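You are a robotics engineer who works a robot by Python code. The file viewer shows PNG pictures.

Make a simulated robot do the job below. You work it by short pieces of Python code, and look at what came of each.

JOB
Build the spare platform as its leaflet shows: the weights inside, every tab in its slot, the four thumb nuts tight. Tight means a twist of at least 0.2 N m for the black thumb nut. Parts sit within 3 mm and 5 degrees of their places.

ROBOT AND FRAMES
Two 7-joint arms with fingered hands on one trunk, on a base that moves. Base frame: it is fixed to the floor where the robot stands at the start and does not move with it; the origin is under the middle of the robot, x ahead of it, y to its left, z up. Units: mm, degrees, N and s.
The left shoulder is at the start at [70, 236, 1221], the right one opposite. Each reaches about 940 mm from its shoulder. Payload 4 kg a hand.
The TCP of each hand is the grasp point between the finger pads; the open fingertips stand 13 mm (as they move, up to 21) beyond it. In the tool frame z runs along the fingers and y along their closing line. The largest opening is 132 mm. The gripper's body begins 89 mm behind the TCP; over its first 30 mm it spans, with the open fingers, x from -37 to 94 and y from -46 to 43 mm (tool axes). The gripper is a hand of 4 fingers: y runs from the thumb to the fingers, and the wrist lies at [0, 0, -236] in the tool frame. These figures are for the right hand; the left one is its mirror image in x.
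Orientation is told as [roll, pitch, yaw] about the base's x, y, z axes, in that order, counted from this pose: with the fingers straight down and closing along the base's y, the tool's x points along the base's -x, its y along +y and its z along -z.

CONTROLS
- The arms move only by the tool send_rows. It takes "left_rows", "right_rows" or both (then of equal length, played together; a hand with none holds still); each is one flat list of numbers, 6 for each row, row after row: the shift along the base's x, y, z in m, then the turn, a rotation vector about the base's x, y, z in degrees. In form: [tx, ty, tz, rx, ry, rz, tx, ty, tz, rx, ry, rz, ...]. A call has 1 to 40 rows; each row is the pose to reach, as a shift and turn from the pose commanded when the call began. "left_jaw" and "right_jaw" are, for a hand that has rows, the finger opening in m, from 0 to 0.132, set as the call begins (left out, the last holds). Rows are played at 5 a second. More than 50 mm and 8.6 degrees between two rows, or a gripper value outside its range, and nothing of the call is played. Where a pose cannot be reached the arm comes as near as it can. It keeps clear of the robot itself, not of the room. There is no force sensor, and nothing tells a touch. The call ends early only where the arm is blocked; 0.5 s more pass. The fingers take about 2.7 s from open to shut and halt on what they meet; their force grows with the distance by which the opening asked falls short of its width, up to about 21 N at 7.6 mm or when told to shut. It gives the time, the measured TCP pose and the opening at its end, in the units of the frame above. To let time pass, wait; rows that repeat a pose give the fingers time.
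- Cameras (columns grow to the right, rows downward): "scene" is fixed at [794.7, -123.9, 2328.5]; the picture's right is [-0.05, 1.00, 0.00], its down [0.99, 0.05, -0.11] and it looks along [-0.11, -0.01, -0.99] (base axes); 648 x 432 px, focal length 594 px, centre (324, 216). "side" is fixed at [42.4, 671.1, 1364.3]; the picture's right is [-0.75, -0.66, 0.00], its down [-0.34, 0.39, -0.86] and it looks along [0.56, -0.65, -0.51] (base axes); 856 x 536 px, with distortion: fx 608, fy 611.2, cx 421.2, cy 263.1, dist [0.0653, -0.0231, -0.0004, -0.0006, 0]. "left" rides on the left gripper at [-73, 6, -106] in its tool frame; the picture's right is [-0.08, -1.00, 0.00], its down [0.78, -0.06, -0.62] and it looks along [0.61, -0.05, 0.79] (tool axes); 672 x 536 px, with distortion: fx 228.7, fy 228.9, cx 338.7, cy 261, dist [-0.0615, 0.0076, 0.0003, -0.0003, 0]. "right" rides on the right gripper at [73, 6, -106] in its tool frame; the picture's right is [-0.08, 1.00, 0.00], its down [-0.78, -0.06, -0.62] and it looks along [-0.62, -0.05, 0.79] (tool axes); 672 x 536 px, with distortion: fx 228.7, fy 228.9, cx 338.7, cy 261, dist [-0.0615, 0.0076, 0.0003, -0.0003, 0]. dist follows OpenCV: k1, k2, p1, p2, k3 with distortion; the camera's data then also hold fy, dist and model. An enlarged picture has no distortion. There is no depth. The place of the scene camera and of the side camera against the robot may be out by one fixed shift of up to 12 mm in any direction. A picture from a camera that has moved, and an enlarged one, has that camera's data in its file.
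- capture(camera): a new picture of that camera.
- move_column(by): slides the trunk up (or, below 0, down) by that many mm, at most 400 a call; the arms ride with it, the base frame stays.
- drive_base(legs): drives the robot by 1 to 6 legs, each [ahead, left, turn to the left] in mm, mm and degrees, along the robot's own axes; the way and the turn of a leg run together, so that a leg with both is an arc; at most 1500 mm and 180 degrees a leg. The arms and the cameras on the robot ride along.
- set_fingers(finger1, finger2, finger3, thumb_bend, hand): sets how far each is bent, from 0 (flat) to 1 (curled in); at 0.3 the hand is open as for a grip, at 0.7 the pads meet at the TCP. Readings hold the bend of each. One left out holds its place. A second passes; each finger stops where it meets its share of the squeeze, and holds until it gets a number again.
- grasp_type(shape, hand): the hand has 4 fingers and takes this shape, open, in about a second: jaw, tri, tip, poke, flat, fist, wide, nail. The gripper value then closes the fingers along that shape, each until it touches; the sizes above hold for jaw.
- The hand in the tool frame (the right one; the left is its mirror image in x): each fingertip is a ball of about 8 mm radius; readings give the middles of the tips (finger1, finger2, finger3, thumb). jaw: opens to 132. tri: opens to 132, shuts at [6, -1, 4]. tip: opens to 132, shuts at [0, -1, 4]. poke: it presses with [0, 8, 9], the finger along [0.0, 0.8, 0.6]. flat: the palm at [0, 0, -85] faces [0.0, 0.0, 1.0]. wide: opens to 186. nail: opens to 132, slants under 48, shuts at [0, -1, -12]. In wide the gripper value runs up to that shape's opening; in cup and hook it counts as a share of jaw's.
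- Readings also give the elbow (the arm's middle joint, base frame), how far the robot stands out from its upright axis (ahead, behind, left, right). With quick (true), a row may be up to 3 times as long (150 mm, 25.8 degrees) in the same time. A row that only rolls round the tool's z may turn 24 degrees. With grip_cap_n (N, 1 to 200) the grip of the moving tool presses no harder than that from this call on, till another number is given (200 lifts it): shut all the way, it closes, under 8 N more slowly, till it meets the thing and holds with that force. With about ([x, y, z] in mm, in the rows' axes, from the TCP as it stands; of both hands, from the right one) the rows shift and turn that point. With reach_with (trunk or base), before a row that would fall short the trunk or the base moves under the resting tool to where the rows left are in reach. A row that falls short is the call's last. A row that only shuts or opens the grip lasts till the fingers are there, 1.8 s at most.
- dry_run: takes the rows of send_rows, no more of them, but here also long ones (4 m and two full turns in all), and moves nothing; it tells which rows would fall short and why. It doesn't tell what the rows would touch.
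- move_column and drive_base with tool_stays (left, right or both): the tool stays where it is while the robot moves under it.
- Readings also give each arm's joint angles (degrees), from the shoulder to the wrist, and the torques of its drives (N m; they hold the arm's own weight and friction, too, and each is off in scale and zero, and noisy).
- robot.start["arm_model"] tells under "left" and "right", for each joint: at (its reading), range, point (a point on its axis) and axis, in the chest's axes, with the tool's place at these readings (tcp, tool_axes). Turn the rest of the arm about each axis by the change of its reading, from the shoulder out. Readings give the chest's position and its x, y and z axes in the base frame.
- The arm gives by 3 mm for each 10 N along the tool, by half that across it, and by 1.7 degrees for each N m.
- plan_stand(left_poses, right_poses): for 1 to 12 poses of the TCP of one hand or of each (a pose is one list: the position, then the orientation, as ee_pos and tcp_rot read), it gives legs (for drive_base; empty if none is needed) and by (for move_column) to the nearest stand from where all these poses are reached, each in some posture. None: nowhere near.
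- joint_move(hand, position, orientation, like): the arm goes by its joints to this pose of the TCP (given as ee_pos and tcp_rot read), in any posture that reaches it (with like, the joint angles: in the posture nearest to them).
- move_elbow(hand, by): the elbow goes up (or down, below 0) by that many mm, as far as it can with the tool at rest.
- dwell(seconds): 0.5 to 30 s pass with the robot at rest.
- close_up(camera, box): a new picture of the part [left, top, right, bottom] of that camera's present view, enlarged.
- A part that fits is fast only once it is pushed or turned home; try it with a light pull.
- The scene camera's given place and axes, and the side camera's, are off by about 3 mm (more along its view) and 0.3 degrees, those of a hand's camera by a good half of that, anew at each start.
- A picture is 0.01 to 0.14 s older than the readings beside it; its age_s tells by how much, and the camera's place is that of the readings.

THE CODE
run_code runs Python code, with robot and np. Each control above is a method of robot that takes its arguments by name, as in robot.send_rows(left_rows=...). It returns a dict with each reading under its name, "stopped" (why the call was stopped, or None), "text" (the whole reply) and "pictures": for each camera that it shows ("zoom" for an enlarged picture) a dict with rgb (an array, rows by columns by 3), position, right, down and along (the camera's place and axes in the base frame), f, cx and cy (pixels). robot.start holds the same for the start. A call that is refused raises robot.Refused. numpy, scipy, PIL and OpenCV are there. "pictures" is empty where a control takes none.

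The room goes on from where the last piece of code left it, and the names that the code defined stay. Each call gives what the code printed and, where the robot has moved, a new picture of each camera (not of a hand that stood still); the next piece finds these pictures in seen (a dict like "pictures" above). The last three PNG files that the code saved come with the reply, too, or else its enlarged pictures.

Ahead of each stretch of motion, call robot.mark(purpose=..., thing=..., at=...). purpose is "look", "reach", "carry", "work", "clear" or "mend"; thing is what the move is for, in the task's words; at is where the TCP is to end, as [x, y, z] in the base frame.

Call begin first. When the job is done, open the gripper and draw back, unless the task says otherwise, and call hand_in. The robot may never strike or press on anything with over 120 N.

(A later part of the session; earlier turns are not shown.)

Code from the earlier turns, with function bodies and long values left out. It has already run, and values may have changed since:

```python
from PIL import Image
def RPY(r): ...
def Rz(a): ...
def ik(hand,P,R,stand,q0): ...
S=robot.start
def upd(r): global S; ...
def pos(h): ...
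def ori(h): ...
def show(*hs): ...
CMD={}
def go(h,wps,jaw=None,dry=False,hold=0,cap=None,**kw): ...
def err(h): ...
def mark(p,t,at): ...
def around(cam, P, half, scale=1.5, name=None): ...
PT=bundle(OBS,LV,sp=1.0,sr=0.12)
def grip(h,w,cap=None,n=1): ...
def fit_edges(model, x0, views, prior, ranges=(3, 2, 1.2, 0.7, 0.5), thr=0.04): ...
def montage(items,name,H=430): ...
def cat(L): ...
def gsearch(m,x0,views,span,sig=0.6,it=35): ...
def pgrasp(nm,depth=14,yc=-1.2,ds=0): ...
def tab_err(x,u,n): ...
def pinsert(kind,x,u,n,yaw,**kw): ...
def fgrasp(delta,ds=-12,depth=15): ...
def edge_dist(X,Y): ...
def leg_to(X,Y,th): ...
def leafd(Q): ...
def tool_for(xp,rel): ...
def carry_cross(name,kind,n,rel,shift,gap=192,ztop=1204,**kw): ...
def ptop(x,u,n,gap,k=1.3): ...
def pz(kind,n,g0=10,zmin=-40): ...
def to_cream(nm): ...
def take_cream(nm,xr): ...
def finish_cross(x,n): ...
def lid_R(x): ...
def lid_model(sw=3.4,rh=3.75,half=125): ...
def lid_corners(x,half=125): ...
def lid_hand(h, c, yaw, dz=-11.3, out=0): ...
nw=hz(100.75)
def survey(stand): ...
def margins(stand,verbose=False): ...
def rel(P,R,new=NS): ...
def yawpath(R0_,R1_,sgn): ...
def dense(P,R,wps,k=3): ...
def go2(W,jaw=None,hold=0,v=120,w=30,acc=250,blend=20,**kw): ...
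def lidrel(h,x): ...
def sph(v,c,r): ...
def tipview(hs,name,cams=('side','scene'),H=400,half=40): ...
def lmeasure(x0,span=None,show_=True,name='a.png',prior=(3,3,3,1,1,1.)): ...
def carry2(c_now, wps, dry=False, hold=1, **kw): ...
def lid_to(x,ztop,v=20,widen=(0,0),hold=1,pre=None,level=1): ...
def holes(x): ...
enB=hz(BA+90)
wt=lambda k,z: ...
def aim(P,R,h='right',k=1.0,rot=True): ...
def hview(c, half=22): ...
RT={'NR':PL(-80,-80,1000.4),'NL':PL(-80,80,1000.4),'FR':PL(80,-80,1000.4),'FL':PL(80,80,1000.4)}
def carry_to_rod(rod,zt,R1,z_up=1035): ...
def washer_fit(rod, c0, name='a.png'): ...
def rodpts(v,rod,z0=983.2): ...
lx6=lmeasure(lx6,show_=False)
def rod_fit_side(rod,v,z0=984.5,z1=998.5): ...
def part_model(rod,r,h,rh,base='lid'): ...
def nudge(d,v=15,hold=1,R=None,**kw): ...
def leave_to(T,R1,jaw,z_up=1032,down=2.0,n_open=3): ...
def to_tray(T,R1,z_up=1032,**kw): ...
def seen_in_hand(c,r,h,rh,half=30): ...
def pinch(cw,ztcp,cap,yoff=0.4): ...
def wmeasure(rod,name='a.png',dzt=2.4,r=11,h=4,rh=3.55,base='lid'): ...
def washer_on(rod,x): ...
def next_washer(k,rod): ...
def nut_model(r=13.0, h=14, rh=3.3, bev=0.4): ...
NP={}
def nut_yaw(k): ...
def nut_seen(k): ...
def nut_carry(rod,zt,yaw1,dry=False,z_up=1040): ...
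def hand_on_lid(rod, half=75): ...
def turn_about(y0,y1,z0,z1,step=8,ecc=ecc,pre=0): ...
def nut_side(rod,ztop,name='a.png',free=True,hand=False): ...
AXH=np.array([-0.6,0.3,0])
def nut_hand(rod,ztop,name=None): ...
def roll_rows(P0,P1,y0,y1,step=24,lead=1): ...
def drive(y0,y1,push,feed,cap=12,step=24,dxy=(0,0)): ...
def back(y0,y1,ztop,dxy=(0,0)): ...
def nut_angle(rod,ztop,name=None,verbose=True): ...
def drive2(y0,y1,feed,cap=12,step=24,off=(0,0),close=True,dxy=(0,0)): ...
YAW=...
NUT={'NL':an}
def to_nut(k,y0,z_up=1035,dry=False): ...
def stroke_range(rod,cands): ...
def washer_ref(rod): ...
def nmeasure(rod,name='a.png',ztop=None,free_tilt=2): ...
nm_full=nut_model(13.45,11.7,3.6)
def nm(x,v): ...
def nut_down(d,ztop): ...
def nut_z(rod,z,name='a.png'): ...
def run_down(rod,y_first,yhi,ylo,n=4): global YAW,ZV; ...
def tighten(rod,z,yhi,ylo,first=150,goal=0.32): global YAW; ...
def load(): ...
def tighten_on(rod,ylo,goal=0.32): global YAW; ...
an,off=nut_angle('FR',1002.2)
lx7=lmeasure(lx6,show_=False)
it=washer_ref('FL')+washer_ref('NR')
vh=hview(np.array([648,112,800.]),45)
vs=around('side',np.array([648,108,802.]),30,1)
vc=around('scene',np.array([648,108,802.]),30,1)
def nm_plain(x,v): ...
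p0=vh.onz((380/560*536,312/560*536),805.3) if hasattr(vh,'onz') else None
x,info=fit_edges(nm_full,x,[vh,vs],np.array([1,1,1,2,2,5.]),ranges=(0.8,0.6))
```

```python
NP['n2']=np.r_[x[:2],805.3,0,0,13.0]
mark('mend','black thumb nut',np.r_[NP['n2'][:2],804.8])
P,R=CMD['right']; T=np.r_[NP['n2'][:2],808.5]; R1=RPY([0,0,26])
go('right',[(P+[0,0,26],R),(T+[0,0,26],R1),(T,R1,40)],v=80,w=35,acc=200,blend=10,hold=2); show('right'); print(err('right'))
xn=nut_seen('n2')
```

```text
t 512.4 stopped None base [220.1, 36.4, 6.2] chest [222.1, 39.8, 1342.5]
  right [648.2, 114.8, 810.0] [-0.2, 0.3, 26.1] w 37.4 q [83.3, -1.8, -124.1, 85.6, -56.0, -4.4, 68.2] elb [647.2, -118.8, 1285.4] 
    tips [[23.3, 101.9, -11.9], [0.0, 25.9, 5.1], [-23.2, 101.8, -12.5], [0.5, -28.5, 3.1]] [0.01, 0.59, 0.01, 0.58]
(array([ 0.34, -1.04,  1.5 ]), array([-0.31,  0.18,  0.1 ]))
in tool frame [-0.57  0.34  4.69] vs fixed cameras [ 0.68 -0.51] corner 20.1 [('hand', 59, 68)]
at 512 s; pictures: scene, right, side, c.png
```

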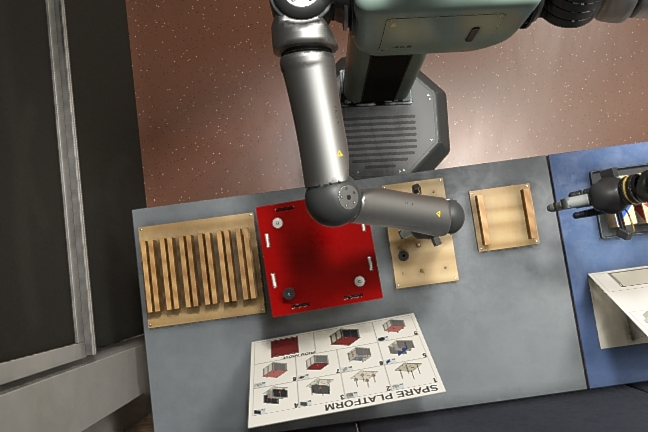

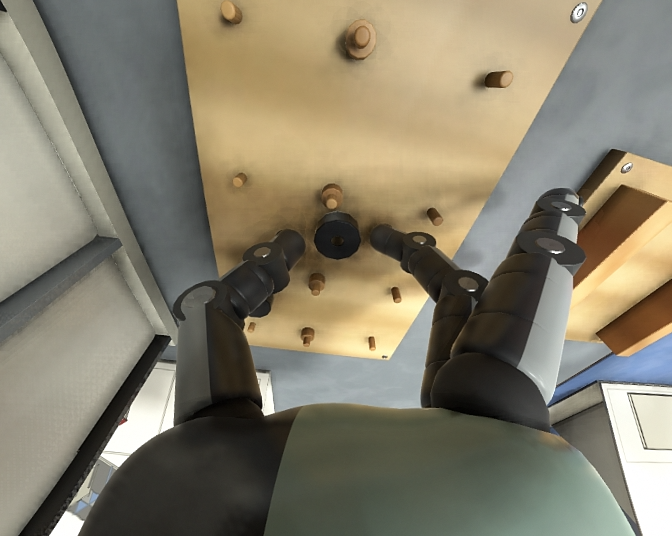

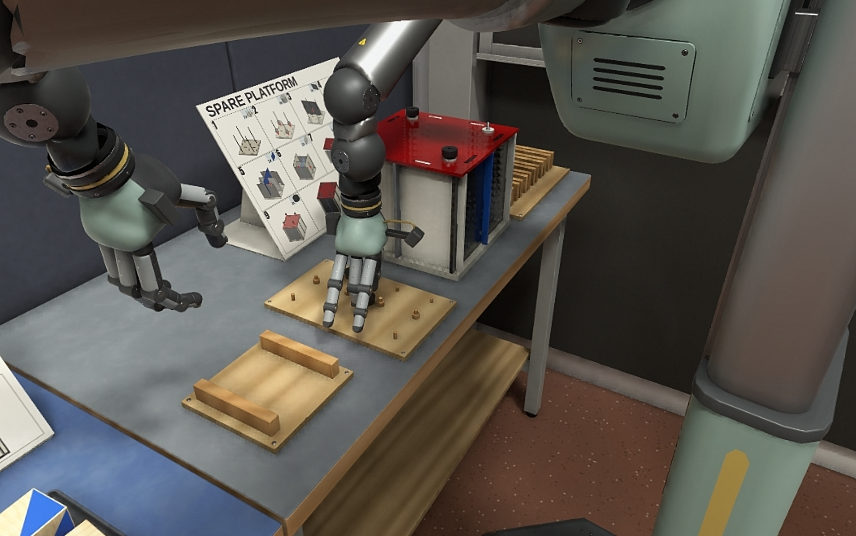

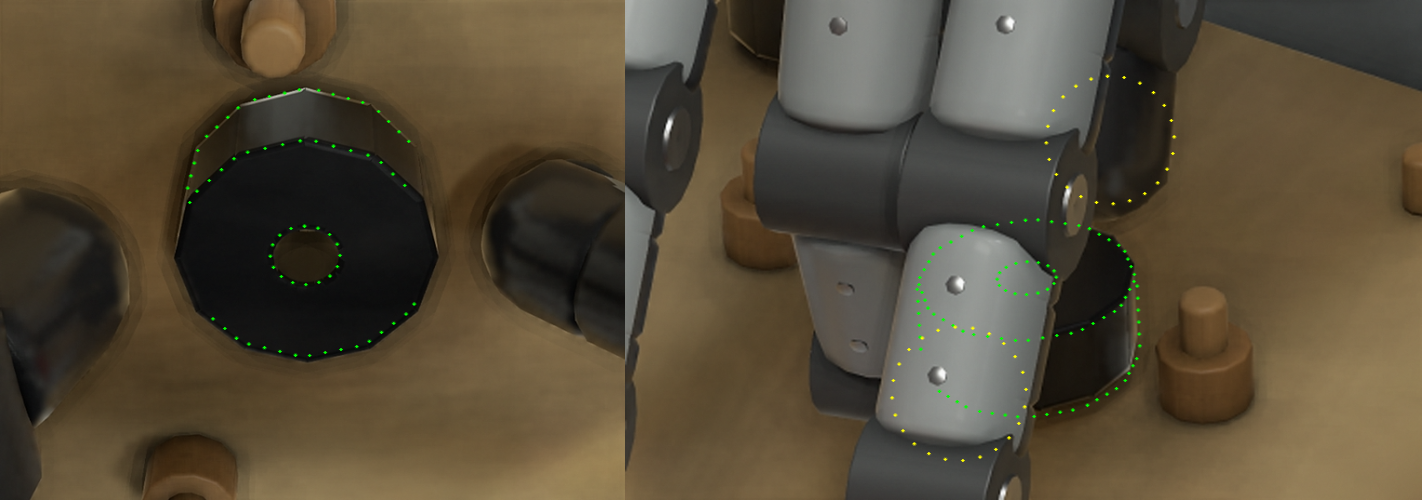

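```python
vh=hview(xn[:3]-[0,0,4],22); im=np.clip(255*(vh.rgb/90.0)**0.6,0,255).astype(np.uint8)
vs=around('side',xn[:3]-[0,0,7],14,1); im2=np.clip(255*(vs.rgb/120.0)**0.6,0,255).astype(np.uint8)
Image.fromarray(np.hstack([im[:536],im2[:536]])).save('a.png')
```

```text
at 512 s; pictures: a.png
```

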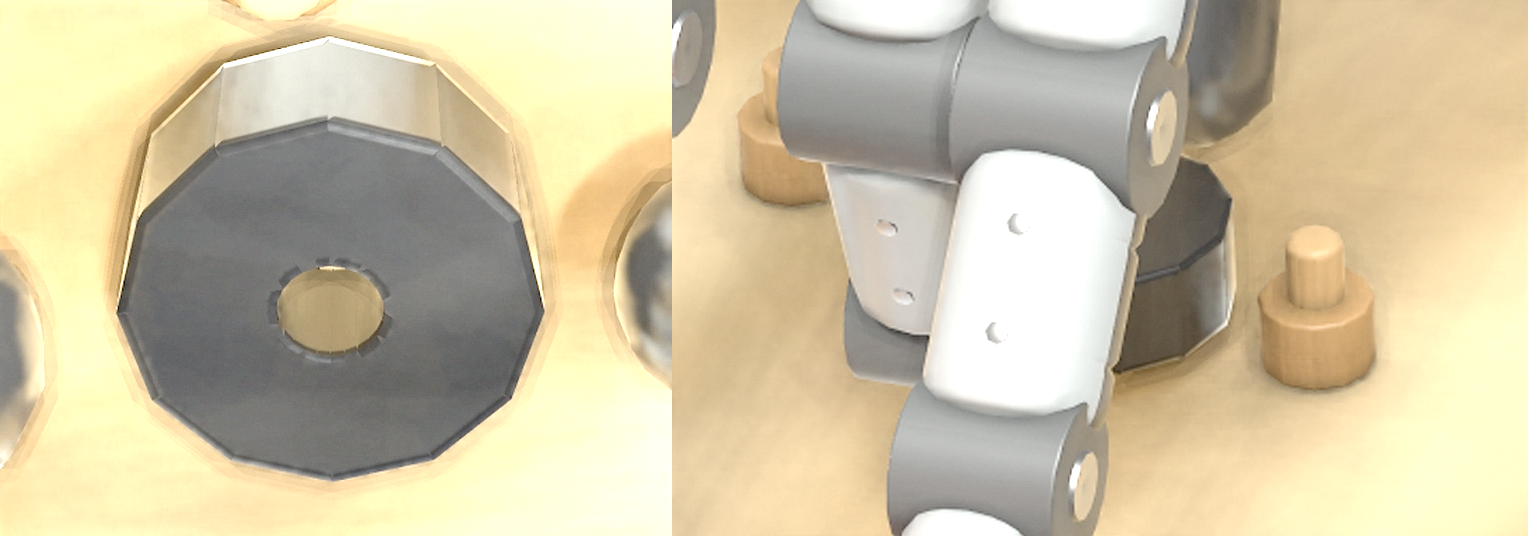

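```python
P,R=CMD['right']; d=ori('right')@[-0.3,0,0]; d[2]=804.8-(0.5*pos('right')[2]+0.5*(P[2]+0.6))
go('right',[(P+d,RPY([0,0,35]),20)],acc=150,w=30); grip('right',0,cap=12,n=1); print('pinch',S['right_gripper_width'],S['right_fingertips'],pos('right'))
stroke_range('NR',[(235,330),(225,330),(215,330)])
for y in(225,-105):
    q,e,pts=ik('right',np.r_[RT['NR'][:2],1005],RPY([0,0,y]),(220,36.4,6.2,1345),np.array([115,60,-125,123,-73,3,65.-y])); print(y,np.round(q),np.round(pts[3]),pts[3]@nw)
```

```text
pinch 21.5 [[22.6, 90.9, -4.0], [0.2, 16.9, 5.3], [-22.5, 90.5, -2.6], [-0.2, -19.4, 3.1]] [648.6 116.  804.1]
235 330 every row is in reach
225 330 every row is in reach
215 330 right hand would fall short: row 28 (row 28: joint 5, 7 at its end (1 is at the shoulder); short by 1.0 mm and 5.0 degrees; another posture of the arm reaches the last po
225 [ 113.   60. -125.  122.  -72.    2. -160.] [ 527. -457. 1406.] -547.540630134479
-105 [ 109.   61. -120.  122.  -74.    1.  169.] [ 526. -460. 1395.] -550.3424204246749
at 515 s; pictures: scene, right, side
```

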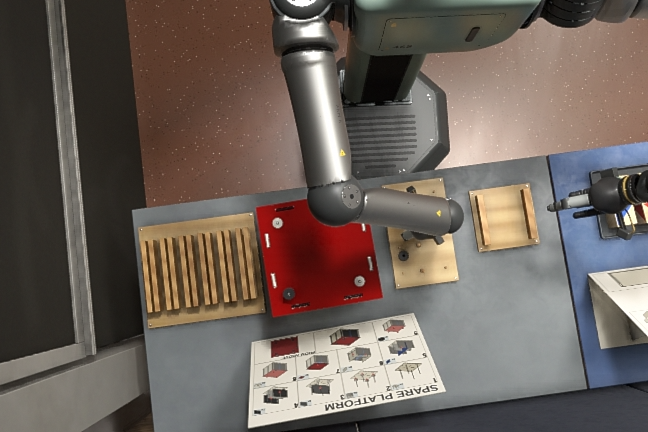

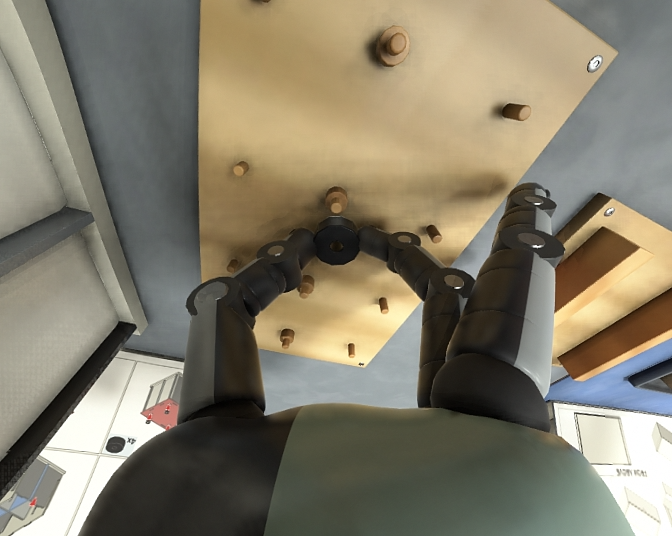

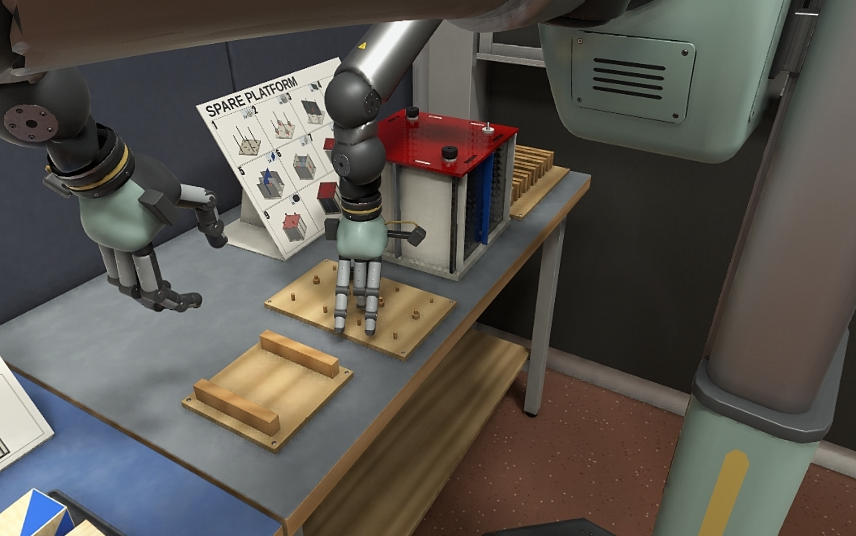

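```python
mark('carry','black thumb nut',np.r_[RT['NR'][:2],1006])
nut_carry('NR',1018,185); show('right'); print(err('right'))
xn=nmeasure('NR')
e=xn[:2]-RT['NR'][:2]-[0.1,-0.2]; d=-e-np.array([0.1,0.8]); print(d)
if np.linalg.norm(d)<4 and 1.5<xn[2]-1015.4<6:
    nudge(np.r_[d,1.0-(xn[2]-15-1000.4)],v=5,hold=2); print(err('right'))
    xn=nmeasure('NR','b.png')
```

```text
t 521.0 stopped None base [220.1, 36.4, 6.2] chest [221.7, 37.1, 1342.7]
  right [675.2, -234.6, 1018.3] [-0.2, 0.1, -174.8] w 22.1 q [121.4, 59.5, -131.9, 124.1, -69.7, 4.9, -119.3] elb [520.5, -455.1, 1425.6] 
    tips [[23.6, 78.5, 4.2], [0.2, 16.9, 5.3], [-23.1, 78.2, 4.4], [-0.2, -19.4, 3.1]] [0.27, 0.65, 0.26, 0.63]
(array([ 0.  , -1.66,  0.3 ]), array([ 0.21, -0.08,  0.2 ]))
NR nut foot - rod [ 0.77 -0.62] top - rod [ 0.58 -0.73] top z 1020.11 gap 4.71 tilt [-0.7 -0.4] cam shift [-0.85 -0.99] in hand [-0.27  0.02 -1.81] vs cmd [ 0.58 -0.73  2.11] [('hand', 55, 68), ('side', 57, 96)]
[-0.58 -0.27]
(array([-0.12, -0.49,  1.51]), array([ 0.11, -0.09,  0.  ]))
NR nut foot - rod [-0.06 -0.51] top - rod [ 0.07 -0.48] top z 1016.6 gap 1.2 tilt [0.5 0.1] cam shift [-1.53 -0.33] in hand [-0.75 -0.02 -0.8 ] vs cmd [ 0.65 -0.21  2.3 ] [('hand', 63, 68), ('side', 57, 96)]
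at 522 s; pictures: scene, right, side, a.png, b.png
```

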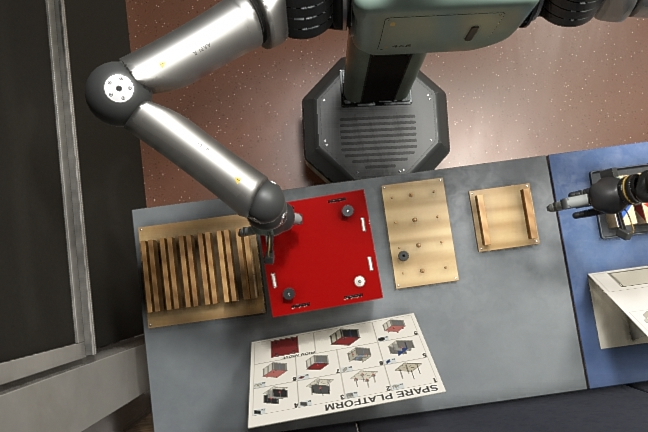

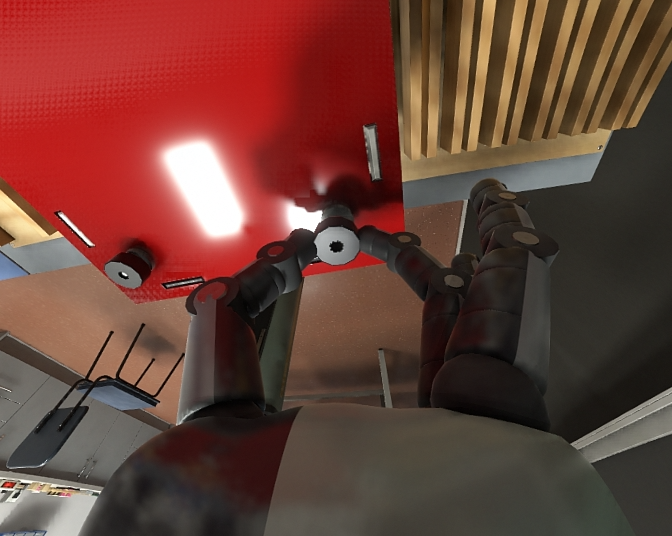

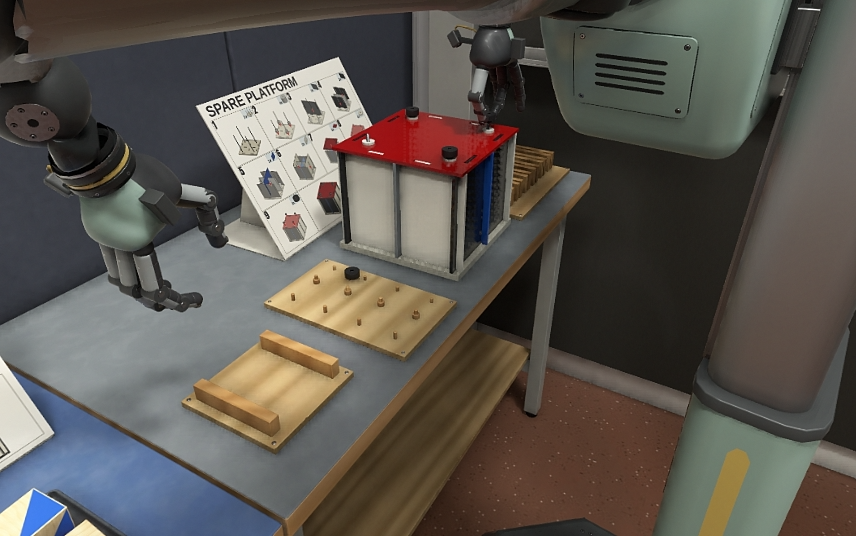

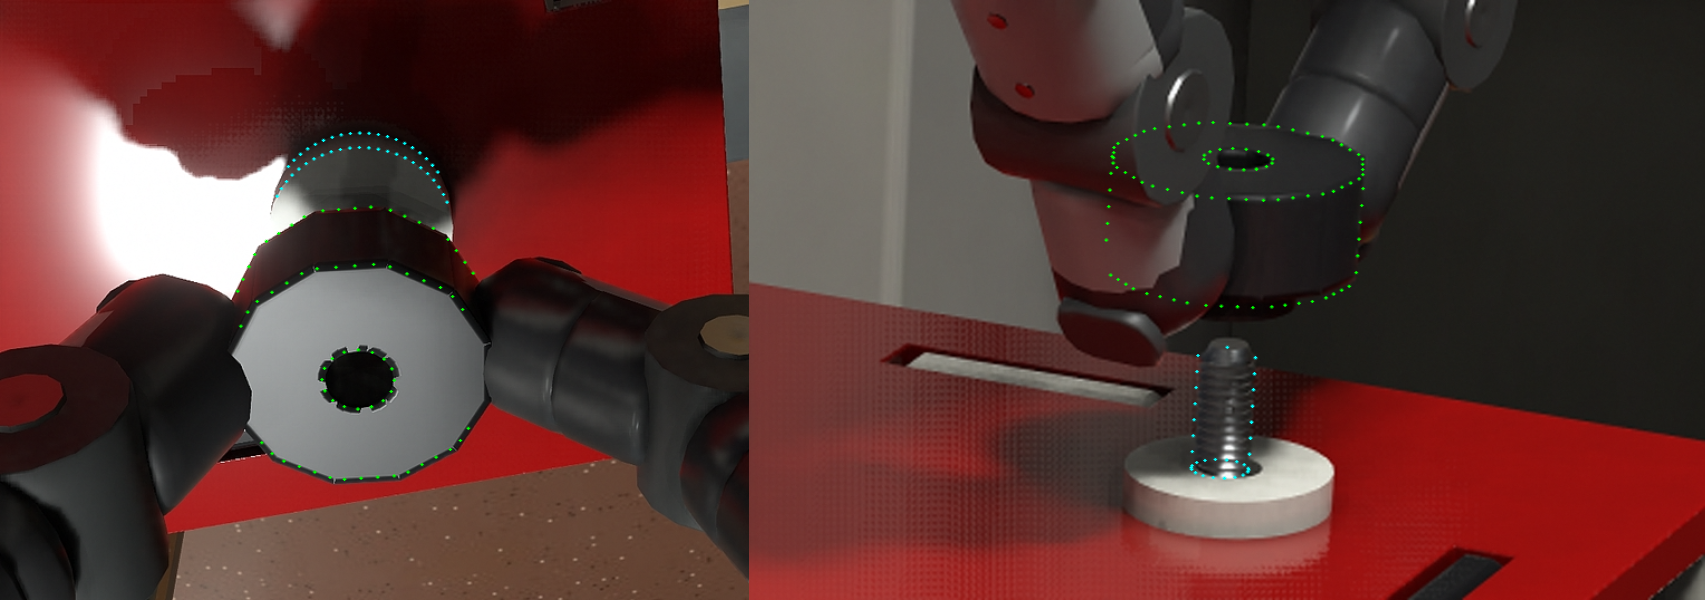

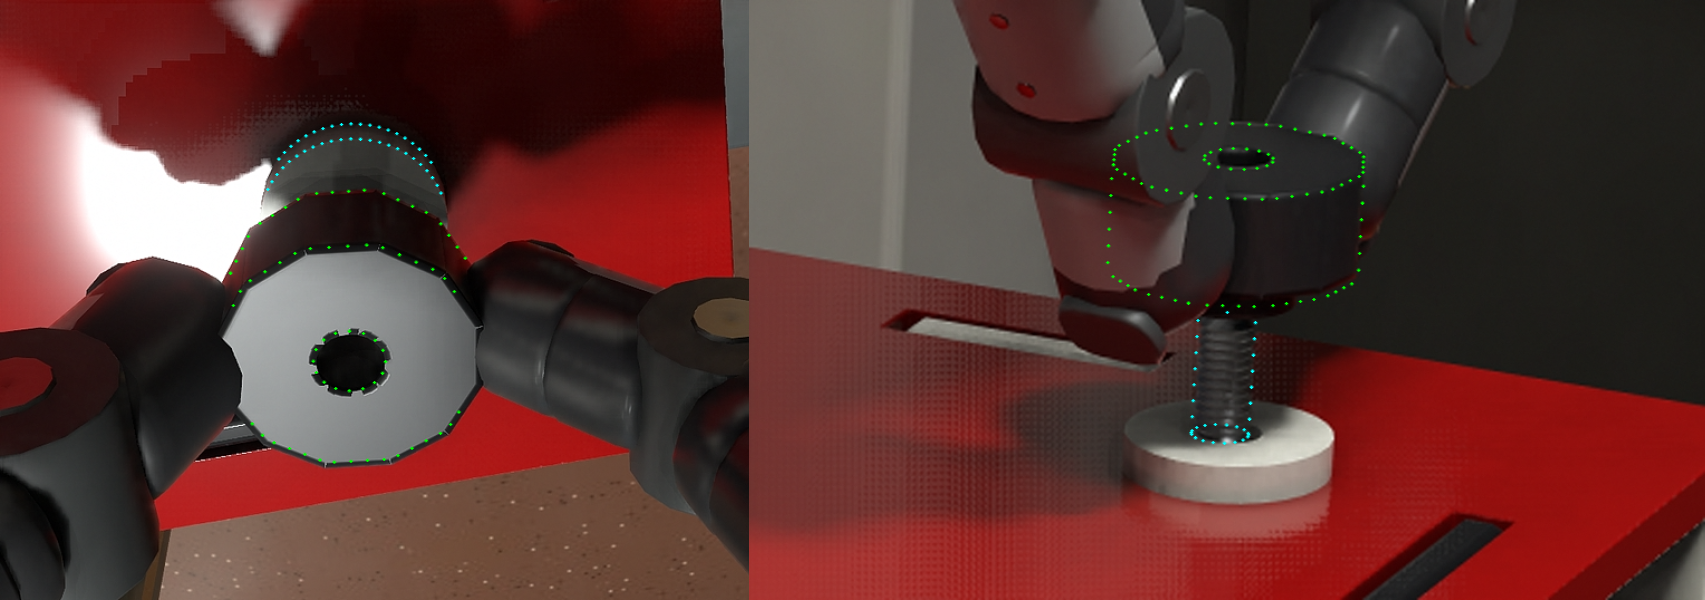

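```python
nut_down([0.0,0.2],xn[2])
ZV=[]; z=nut_z('NR',1006.8,'b.png'); an,off=nut_angle('NR',z)
if z<1007.4 and np.linalg.norm(off)<2:
    mark('work','black thumb nut',np.r_[RT['NR'][:2],1001])
    zn=run_down('NR',185,229,-101); show('right')
```

```text
(array([ 0.08, -0.99,  0.7 ]), array([ 0.1 ,  0.01, -0.  ])) [19.87, -4.74, 7.9, -0.98, 0.5, -0.28, -0.02]
NR nut top z 1006.61 [('side', 52, 96)]
   corner 18.5 to the closing line 13.5 (15 = on flats) cost 468 in hand [-0.79 -0.19 -1.6 ] rod - axis [-0.23  0.47] tq7 -0.02
(array([ 0.58, -0.69,  1.7 ]), array([ 0.06,  0.29, -0.2 ])) [19.27, -2.6, 7.91, -0.86, -0.01, -0.06, 0.02]
NR nut top z 1006.03 [('side', 66, 96)]
   corner 0.25 to the closing line 11.5 (15 = on flats) cost 131 in hand [-0.14  0.09 -1.53] rod - axis [-0.11  0.49] tq7 0.02
   corner 0.5 to the closing line 11.5 (15 = on flats) cost 116 in hand [-0.62  0.93 -0.55] rod - axis [ 0.46 -0.44] tq7 -0.04
drive to -101 t 536.9 w 21.7 yaw err 0.0 err [-0.1 -0.7  1. ] tq [21.65, -2.32, 7.88, -0.41, 0.15, -0.36, -0.05] tips [0.1, 18.2, 4.5] [-0.2, -20.3, 3.2]
NR nut top z 1005.12 [('side', 70, 96)]
   corner 4.25 to the closing line 15.2 (15 = on flats) cost 106 in hand [-0.11  0.6  -0.33] rod - axis [0.39 0.42] tq7 -0.05
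   corner 5.0 to the closing line 15.6 (15 = on flats) cost 135 in hand [-0.78 -0.01 -0.32] rod - axis [-0.35  0.06] tq7 -0.02
drive to -101 t 545.5 w 22.3 yaw err -0.1 err [ 0.2 -0.6  0.4] tq [20.95, -2.33, 8.54, -0.34, -0.05, -0.2, -0.04] tips [-0.4, 17.8, 5.3] [0.0, -20.2, 3.3]
NR nut top z 1004.22 [('side', 68, 96)]
   corner 14.0 to the closing line 25.1 (15 = on flats) cost 118 in hand [ 0.15 -0.17 -0.92] rod - axis [-0.31  0.83] tq7 -0.04
   corner 13.5 to the closing line 24.4 (15 = on flats) cost 119 in hand [ 0.28  1.01 -1.52] rod - axis [1.12 0.2 ] tq7 0.03
drive to -101 t 553.6 w 22.0 yaw err -0.1 err [-0.3 -1.5  0.2] tq [21.44, -2.35, 8.52, -1.52, 0.15, -0.7, 0.05] tips [-0.6, 18.1, 4.6] [-0.3, -20.9, 3.4]
NR nut top z 1003.27 [('side', 71, 96)]
   corner 10.5 to the closing line 21.6 (15 = on flats) cost 65 in hand [-0.08 -0.39 -1.07] rod - axis [-0.57  0.63] tq7 0.05
t 553.6 stopped None base [220.1, 36.4, 6.2] chest [221.5, 37.3, 1345.2]
  right [674.9, -233.9, 1002.2] [-0.5, 0.1, -101.1] w 22.0 q [105.1, 63.0, -114.6, 121.7, -77.0, 0.4, 164.5] elb [525.2, -466.6, 1380.3] 
    tips [[23.0, 78.5, 4.0], [-0.6, 18.1, 4.6], [-22.9, 88.4, -0.6], [-0.3, -20.9, 3.4]] [0.26, 0.64, 0.15, 0.63]
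at 554 s; pictures: scene, right, side, b.png, a.png
```

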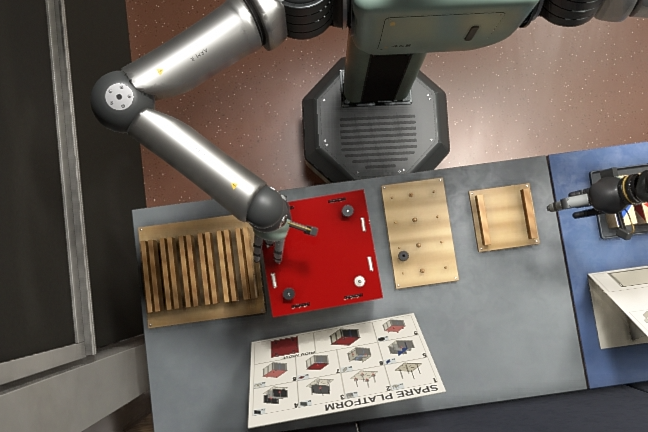

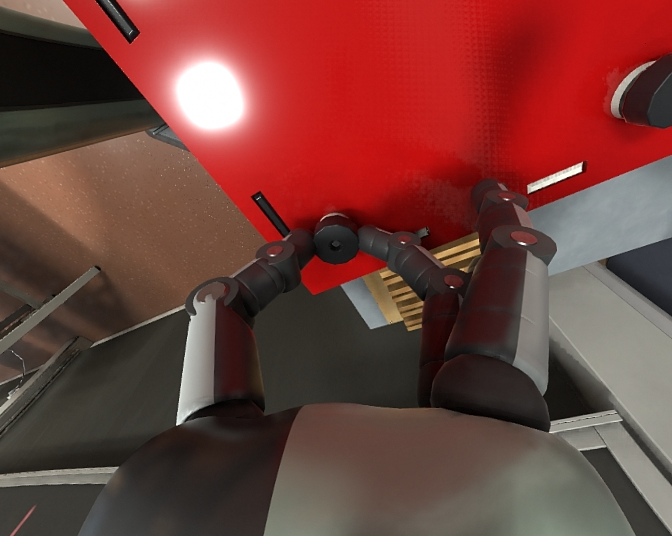

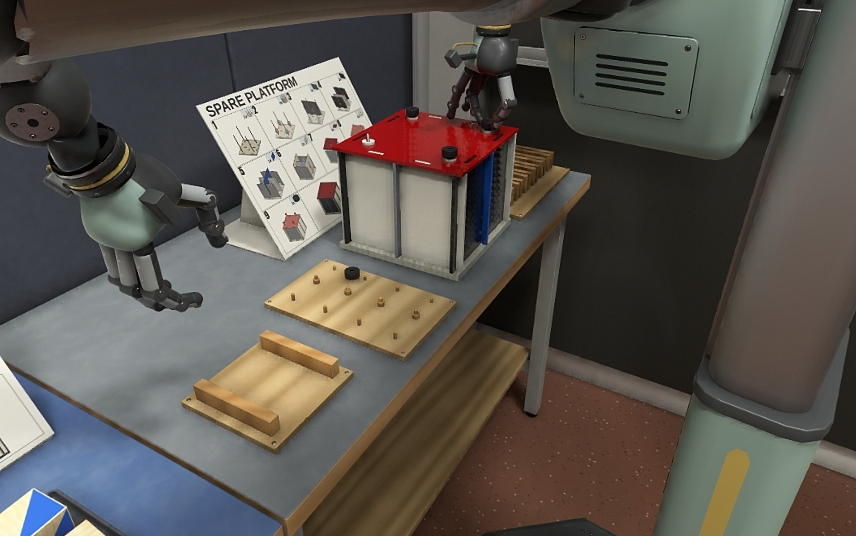

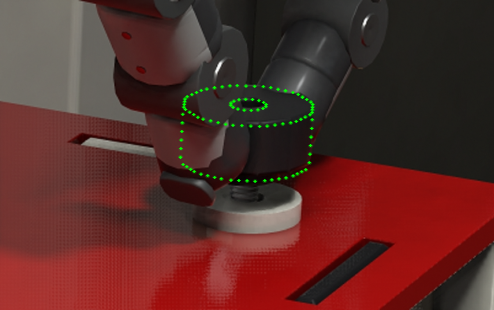

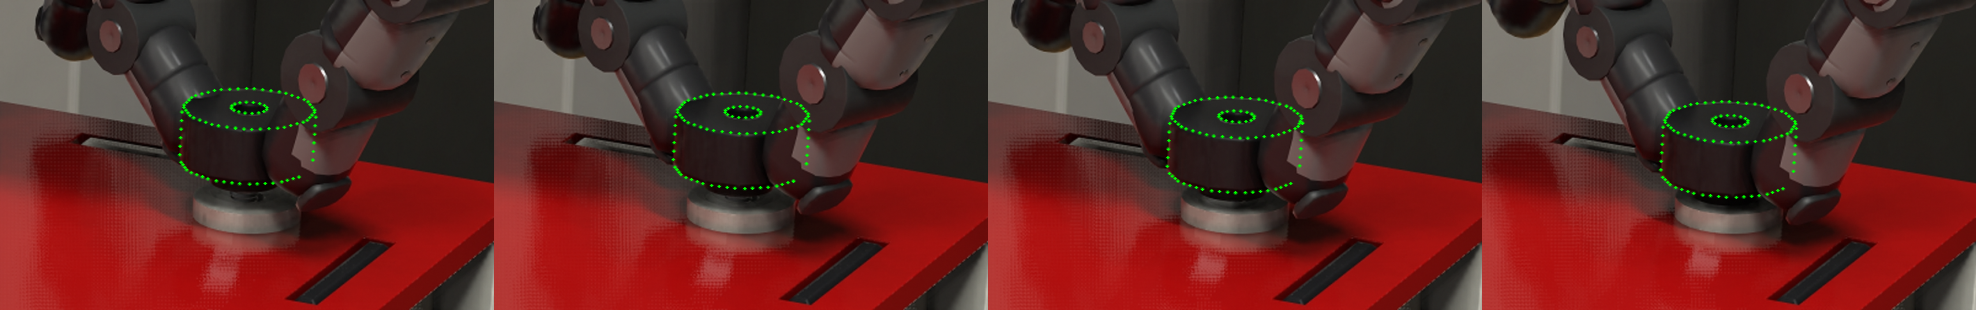

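```python
def tighten(rod,z,y,ylo,first=150,goal=0.32):
    global YAW
    an,off=nut_angle(rod,z,verbose=False)
    back(YAW,y,z-0.2,dxy=0.4*off); an,off=nut_angle(rod,z); YAW=y; e0=(S['right_tcp_rot'][2]-y+180)%360-180; print('free yaw err',round(e0,2))
    drive2(YAW,YAW-first,first/360,step=18,off=0.5*off,cap=200); YAW-=first; nut_angle(rod,z-first/360)
    return tighten_on(rod,ylo,goal)
zn=tighten('NR',zn,229,-101,first=198); show('right')
```

```text
corner 10.0 to the closing line 20.8 (15 = on flats) cost 85 in hand [ 0.24  0.73 -2.57] rod - axis [0.89 0.36] tq7 0.02
free yaw err 0.2
drive to 31 t 561.6 w 20.8 yaw err -0.1 err [-0.9 -1.6  0.2] tq [19.73, -2.69, 7.92, -1.6, -0.2, -0.32, -0.03] tips [0.7, 17.3, 4.8] [-0.3, -18.9, 2.8]
   corner 22.5 to the closing line 21.6 (15 = on flats) cost 184 in hand [-0.4   0.77 -1.32] rod - axis [-0.4  0.3] tq7 -0.03
   torque 0.02 give 0.0
drive to -14 t 562.9 w 20.7 yaw err -0.2 err [-0.7 -1.5  0.3] tq [21.4, -2.46, 8.11, -1.54, -0.4, -0.52, 0.08] tips [0.7, 17.3, 4.8] [-0.3, -18.9, 2.8]
   corner 10.0 to the closing line 24.2 (15 = on flats) cost 73 in hand [-0.42  0.64 -0.8 ] rod - axis [-0.09  0.37] tq7 0.08
   torque 0.13 give -0.06
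drive to -59 t 564.3 w 20.7 yaw err 0.4 err [-0.5 -1.4  0.4] tq [19.37, -2.52, 7.85, -1.63, -0.48, -0.34, 0.24] tips [0.7, 17.3, 4.8] [-0.3, -18.9, 2.8]
   corner 1.25 to the closing line 29.8 (15 = on flats) cost 117 in hand [ 0.53  0.29 -0.81] rod - axis [-0.6   0.96] tq7 0.24
   torque 0.29 give 0.29
drive to -74 t 565.2 w 20.7 yaw err 0.5 err [-0.6 -1.1  0.4] tq [19.38, -2.04, 8.26, -0.86, 0.29, -0.12, 0.36] tips [0.7, 17.3, 4.8] [-0.3, -18.9, 2.8]
   corner 18.25 to the closing line 1.8 (15 = on flats) cost 112 in hand [ 0.13  0.23 -0.8 ] rod - axis [-0.28  0.68] tq7 0.36
   torque 0.41 give 0.35
NR nut top z 1002.55 [('side', 74, 96)]
t 565.2 stopped None base [220.1, 36.3, 6.2] chest [221.6, 37.3, 1346.2]
  right [674.8, -233.1, 1001.4] [-0.1, 0.2, -73.5] w 20.7 q [105.0, 63.0, -114.7, 122.1, -76.7, -0.1, 137.2] elb [523.0, -465.7, 1382.0] 
    tips [[22.9, 78.8, 2.6], [0.7, 17.3, 4.8], [-23.2, 76.3, 4.5], [-0.3, -18.9, 2.8]] [0.25, 0.65, 0.27, 0.63]
at 565 s; pictures: scene, right, side, c.png, a.png
```

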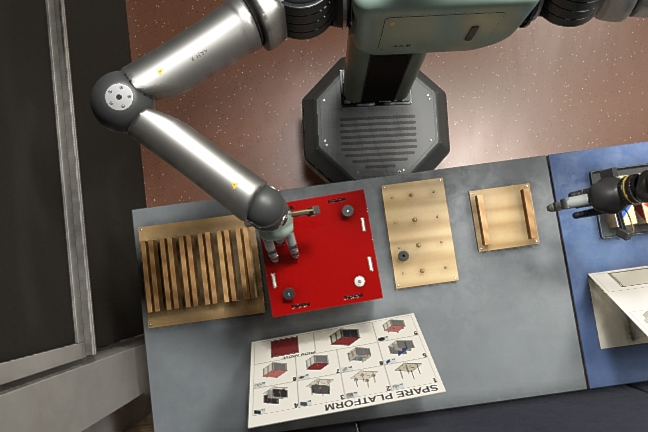

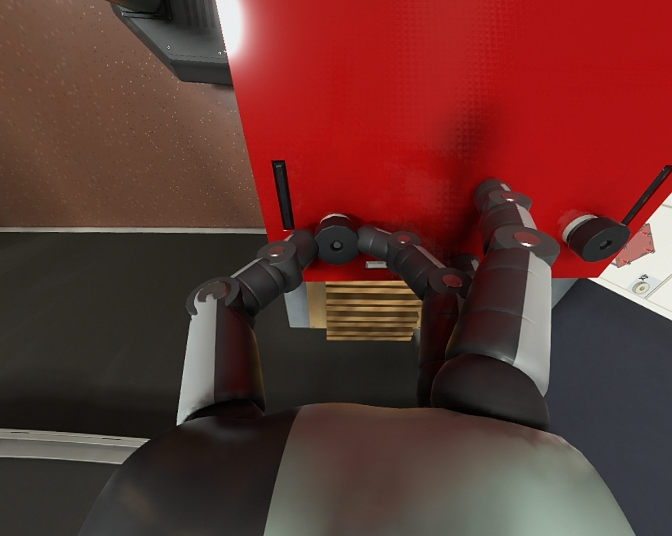

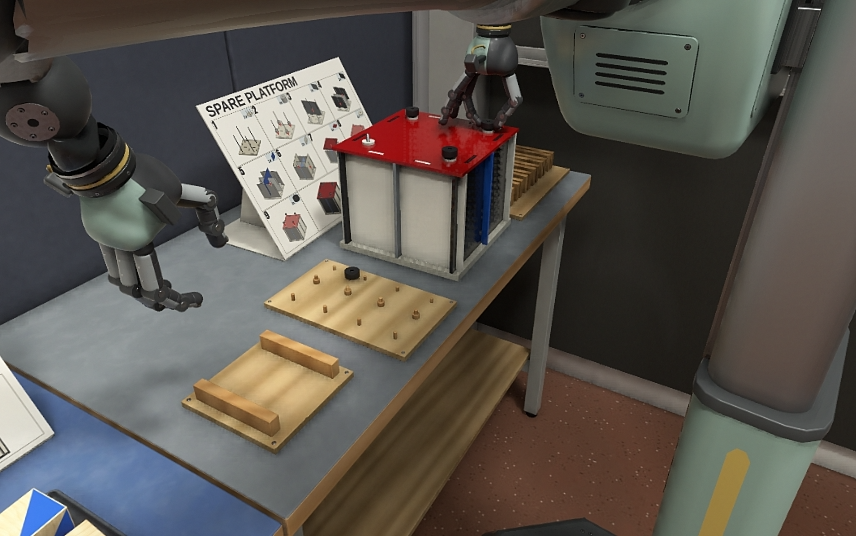

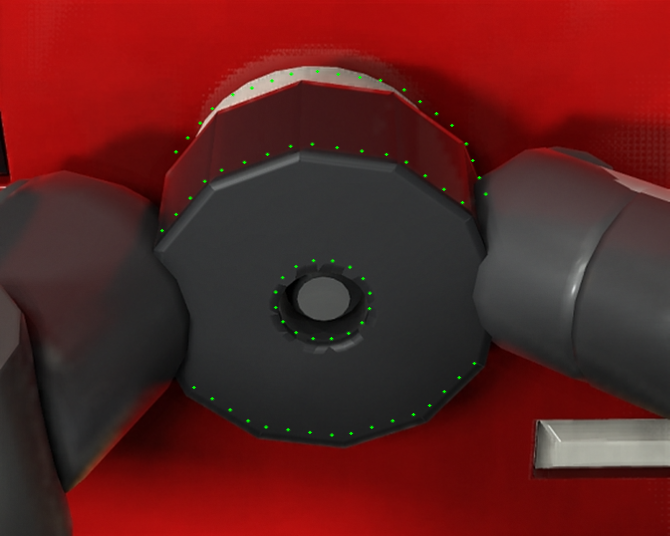

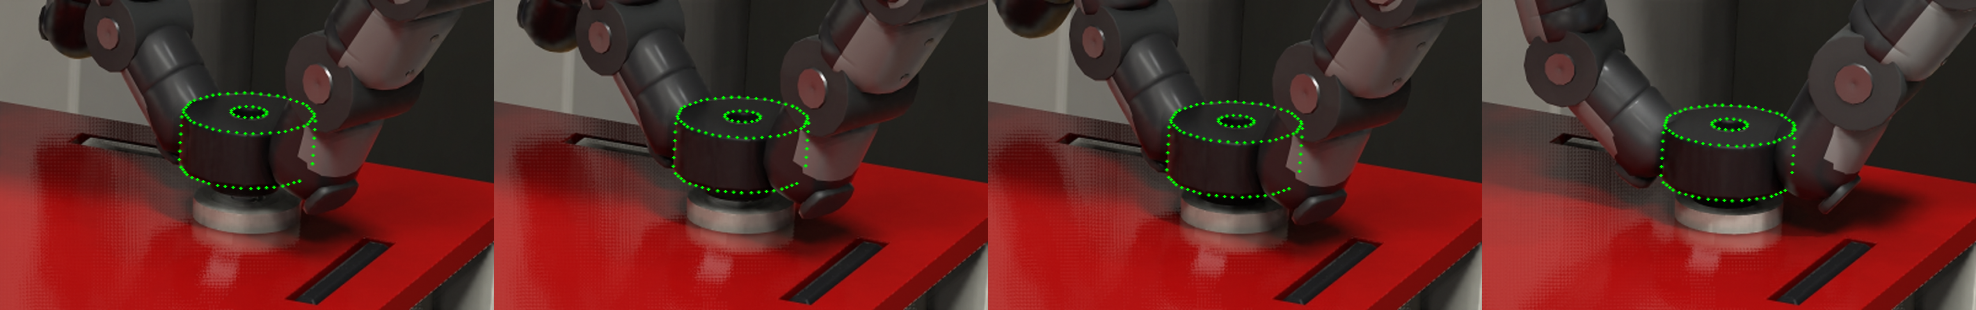

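```python
mark('clear','black thumb nut',np.r_[RT['NR'][:2],1035])
grip('right',36,n=1); an,off=nut_angle('NR',1002.3); NUT['NR']=an; print(load())
c=NP['n3'][:3]; vs_=[around('side',c-[0,0,6],16,1),around('scene',c,14,1)]
x=gsearch(nm_full,NP['n3'],vs_,(3,3,.01,.01,.01,15),it=15,sig=0.4); x,info=fit_edges(nm_full,x,vs_,np.array([1,1,.3,.01,.01,5]),ranges=(0.8,0.6)); print(x,info); NP['n3']=x
mark('reach','black thumb nut',np.r_[NP['n3'][:2],804.8]); print(nut_yaw('n3'))
def to_nut(k,y0,z_up=1035,zs=845):
    P,R=CMD['right']; T=np.r_[NP[k][:2],zs]; y1=nut_yaw(k); Y=lambda f: RPY([0,0,y0+(y1-y0)*f]); B=np.r_[(T+enB*18)[:2],z_up]; A=np.r_[P[:2],z_up]
    return go('right',[(A,Y(0.03),90),((A+B)/2,Y(0.5)),(B,Y(0.95)),(T+enB*12+[0,0,75],Y(1)),(T,Y(1),110)],v=160,w=40,acc=260,blend=30)
to_nut('n3',YAW); show('right'); print(err('right'))
xn=nut_seen('n3')
```

```text
corner 22.75 to the closing line 6.8 (15 = on flats) cost 103 in hand [-1.34 -0.8  -0.31] rod - axis [-0.86 -1.01] tq7 -0.05
(0.0, 3.346995883061134e-15)
[723.97  78.48 805.2   -0.01   0.01   4.64] [('side', 74, 96), ('scene', 52, 64)]
19.638786820862553
t 571.6 stopped None base [220.1, 36.4, 6.2] chest [222.8, 39.0, 1345.6]
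  right [723.2, 76.8, 845.1] [-0.1, 0.1, 19.6] w 34.9 q [90.1, 3.1, -126.9, 82.7, -53.3, 4.5, 67.5] elb [660.0, -143.3, 1328.1] 
    tips [[22.9, 102.9, -12.1], [-0.4, 25.9, 4.9], [-22.7, 101.1, -10.1], [-0.1, -28.2, 4.2]] [0.01, 0.59, 0.02, 0.6]
(array([-0.77, -1.68,  0.1 ]), array([-0.13,  0.06, -0.04]))
in tool frame [-0.    1.02 39.9 ] vs fixed cameras [-1.15 -0.8 ] corner 3.6 [('hand', 61, 68)]
at 572 s; pictures: scene, right, side, c.png
```

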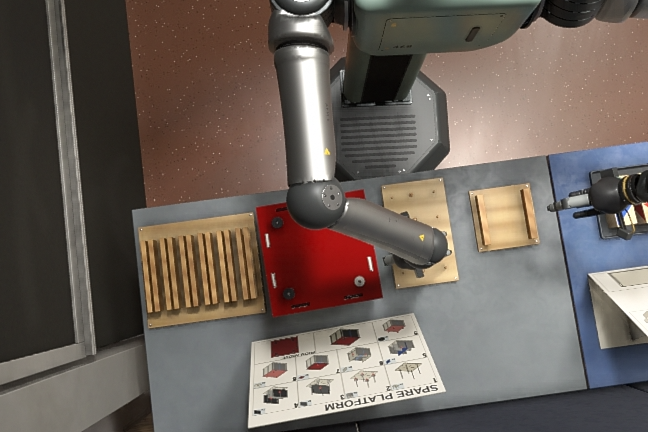

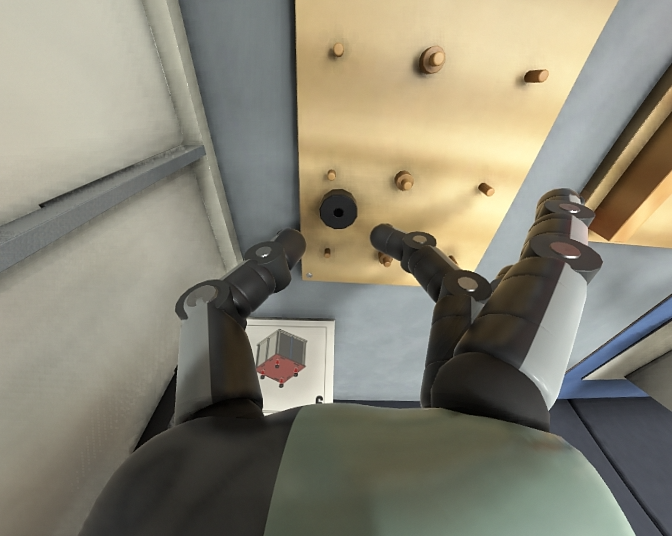

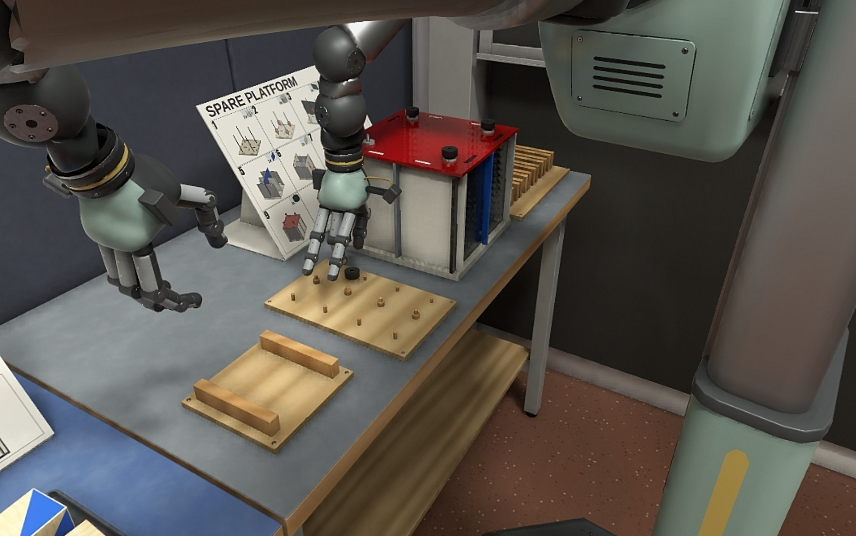

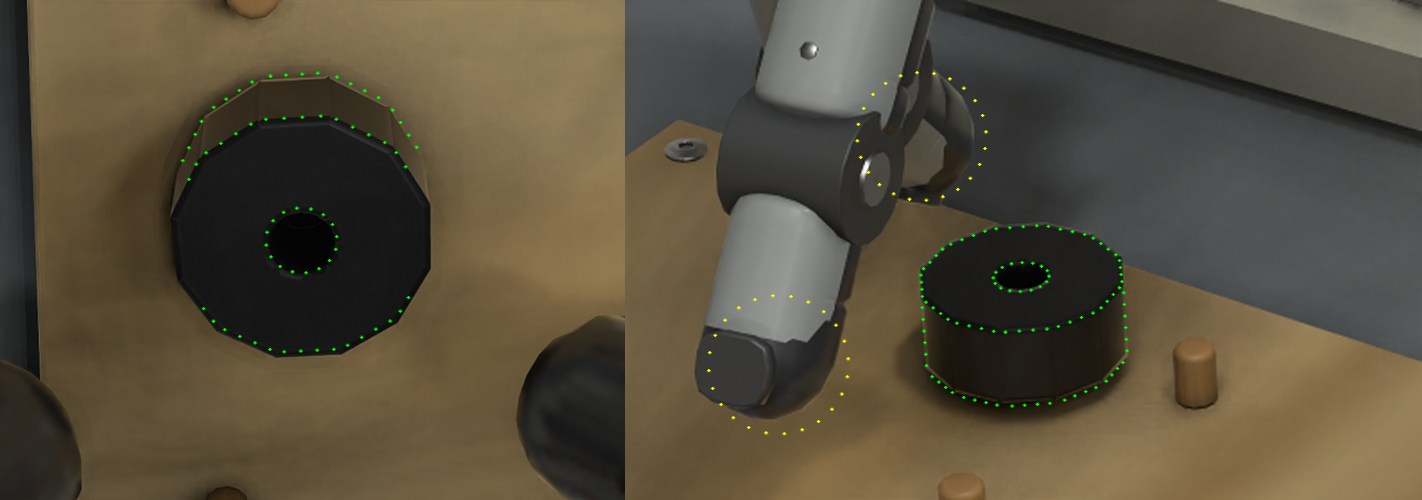

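```python
P,R=CMD['right']; go('right',[(np.r_[P[:2],804.3],R,50)],acc=200,hold=1); print(err('right'))
xn=nut_seen('n3'); q=(xn[:3]-pos('right'))@ori('right')
if np.linalg.norm(q[:2]-AXH[:2])<4:
    if np.linalg.norm(q[:2]-AXH[:2])>1.3: nudge(np.r_[(ori('right')@(q-AXH))[:2]*0.8,0],hold=0)
    grip('right',0,cap=12,n=1); print('pinch',S['right_gripper_width'],S['right_fingertips'],pos('right'))
    stroke_range('FL',[(245,330),(235,330),(225,330)])
    for y in(235,-95):
        q,e,pts=ik('right',np.r_[RT['FL'][:2],1005],RPY([0,0,y]),(220,36.4,6.2,1345),np.array([106,18,-122,84,-65,19,70.-y])); print(y,np.round(q))
```

```text
(array([-0.67, -0.98,  0.3 ]), array([-0.03,  0.09, -0.04]))
in tool frame [ 0.26  0.88 -0.6 ] vs fixed cameras [-1.2  -0.23] corner 3.5 [('hand', 56, 68)]
pinch 17.5 [[24.0, 103.4, -12.9], [-0.3, 19.0, 5.9], [-22.6, 100.2, -10.0], [0.0, -20.2, 3.9]] [724.1  78.4 806.1]
245 330 every row is in reach
235 330 every row is in reach
225 330 every row is in reach
235 [ 110.   20. -128.   91.  -58.   19. -159.]
-95 [ 103.   24. -115.   89.  -70.   12.  166.]
at 574 s; pictures: scene, right, side, c.png
```

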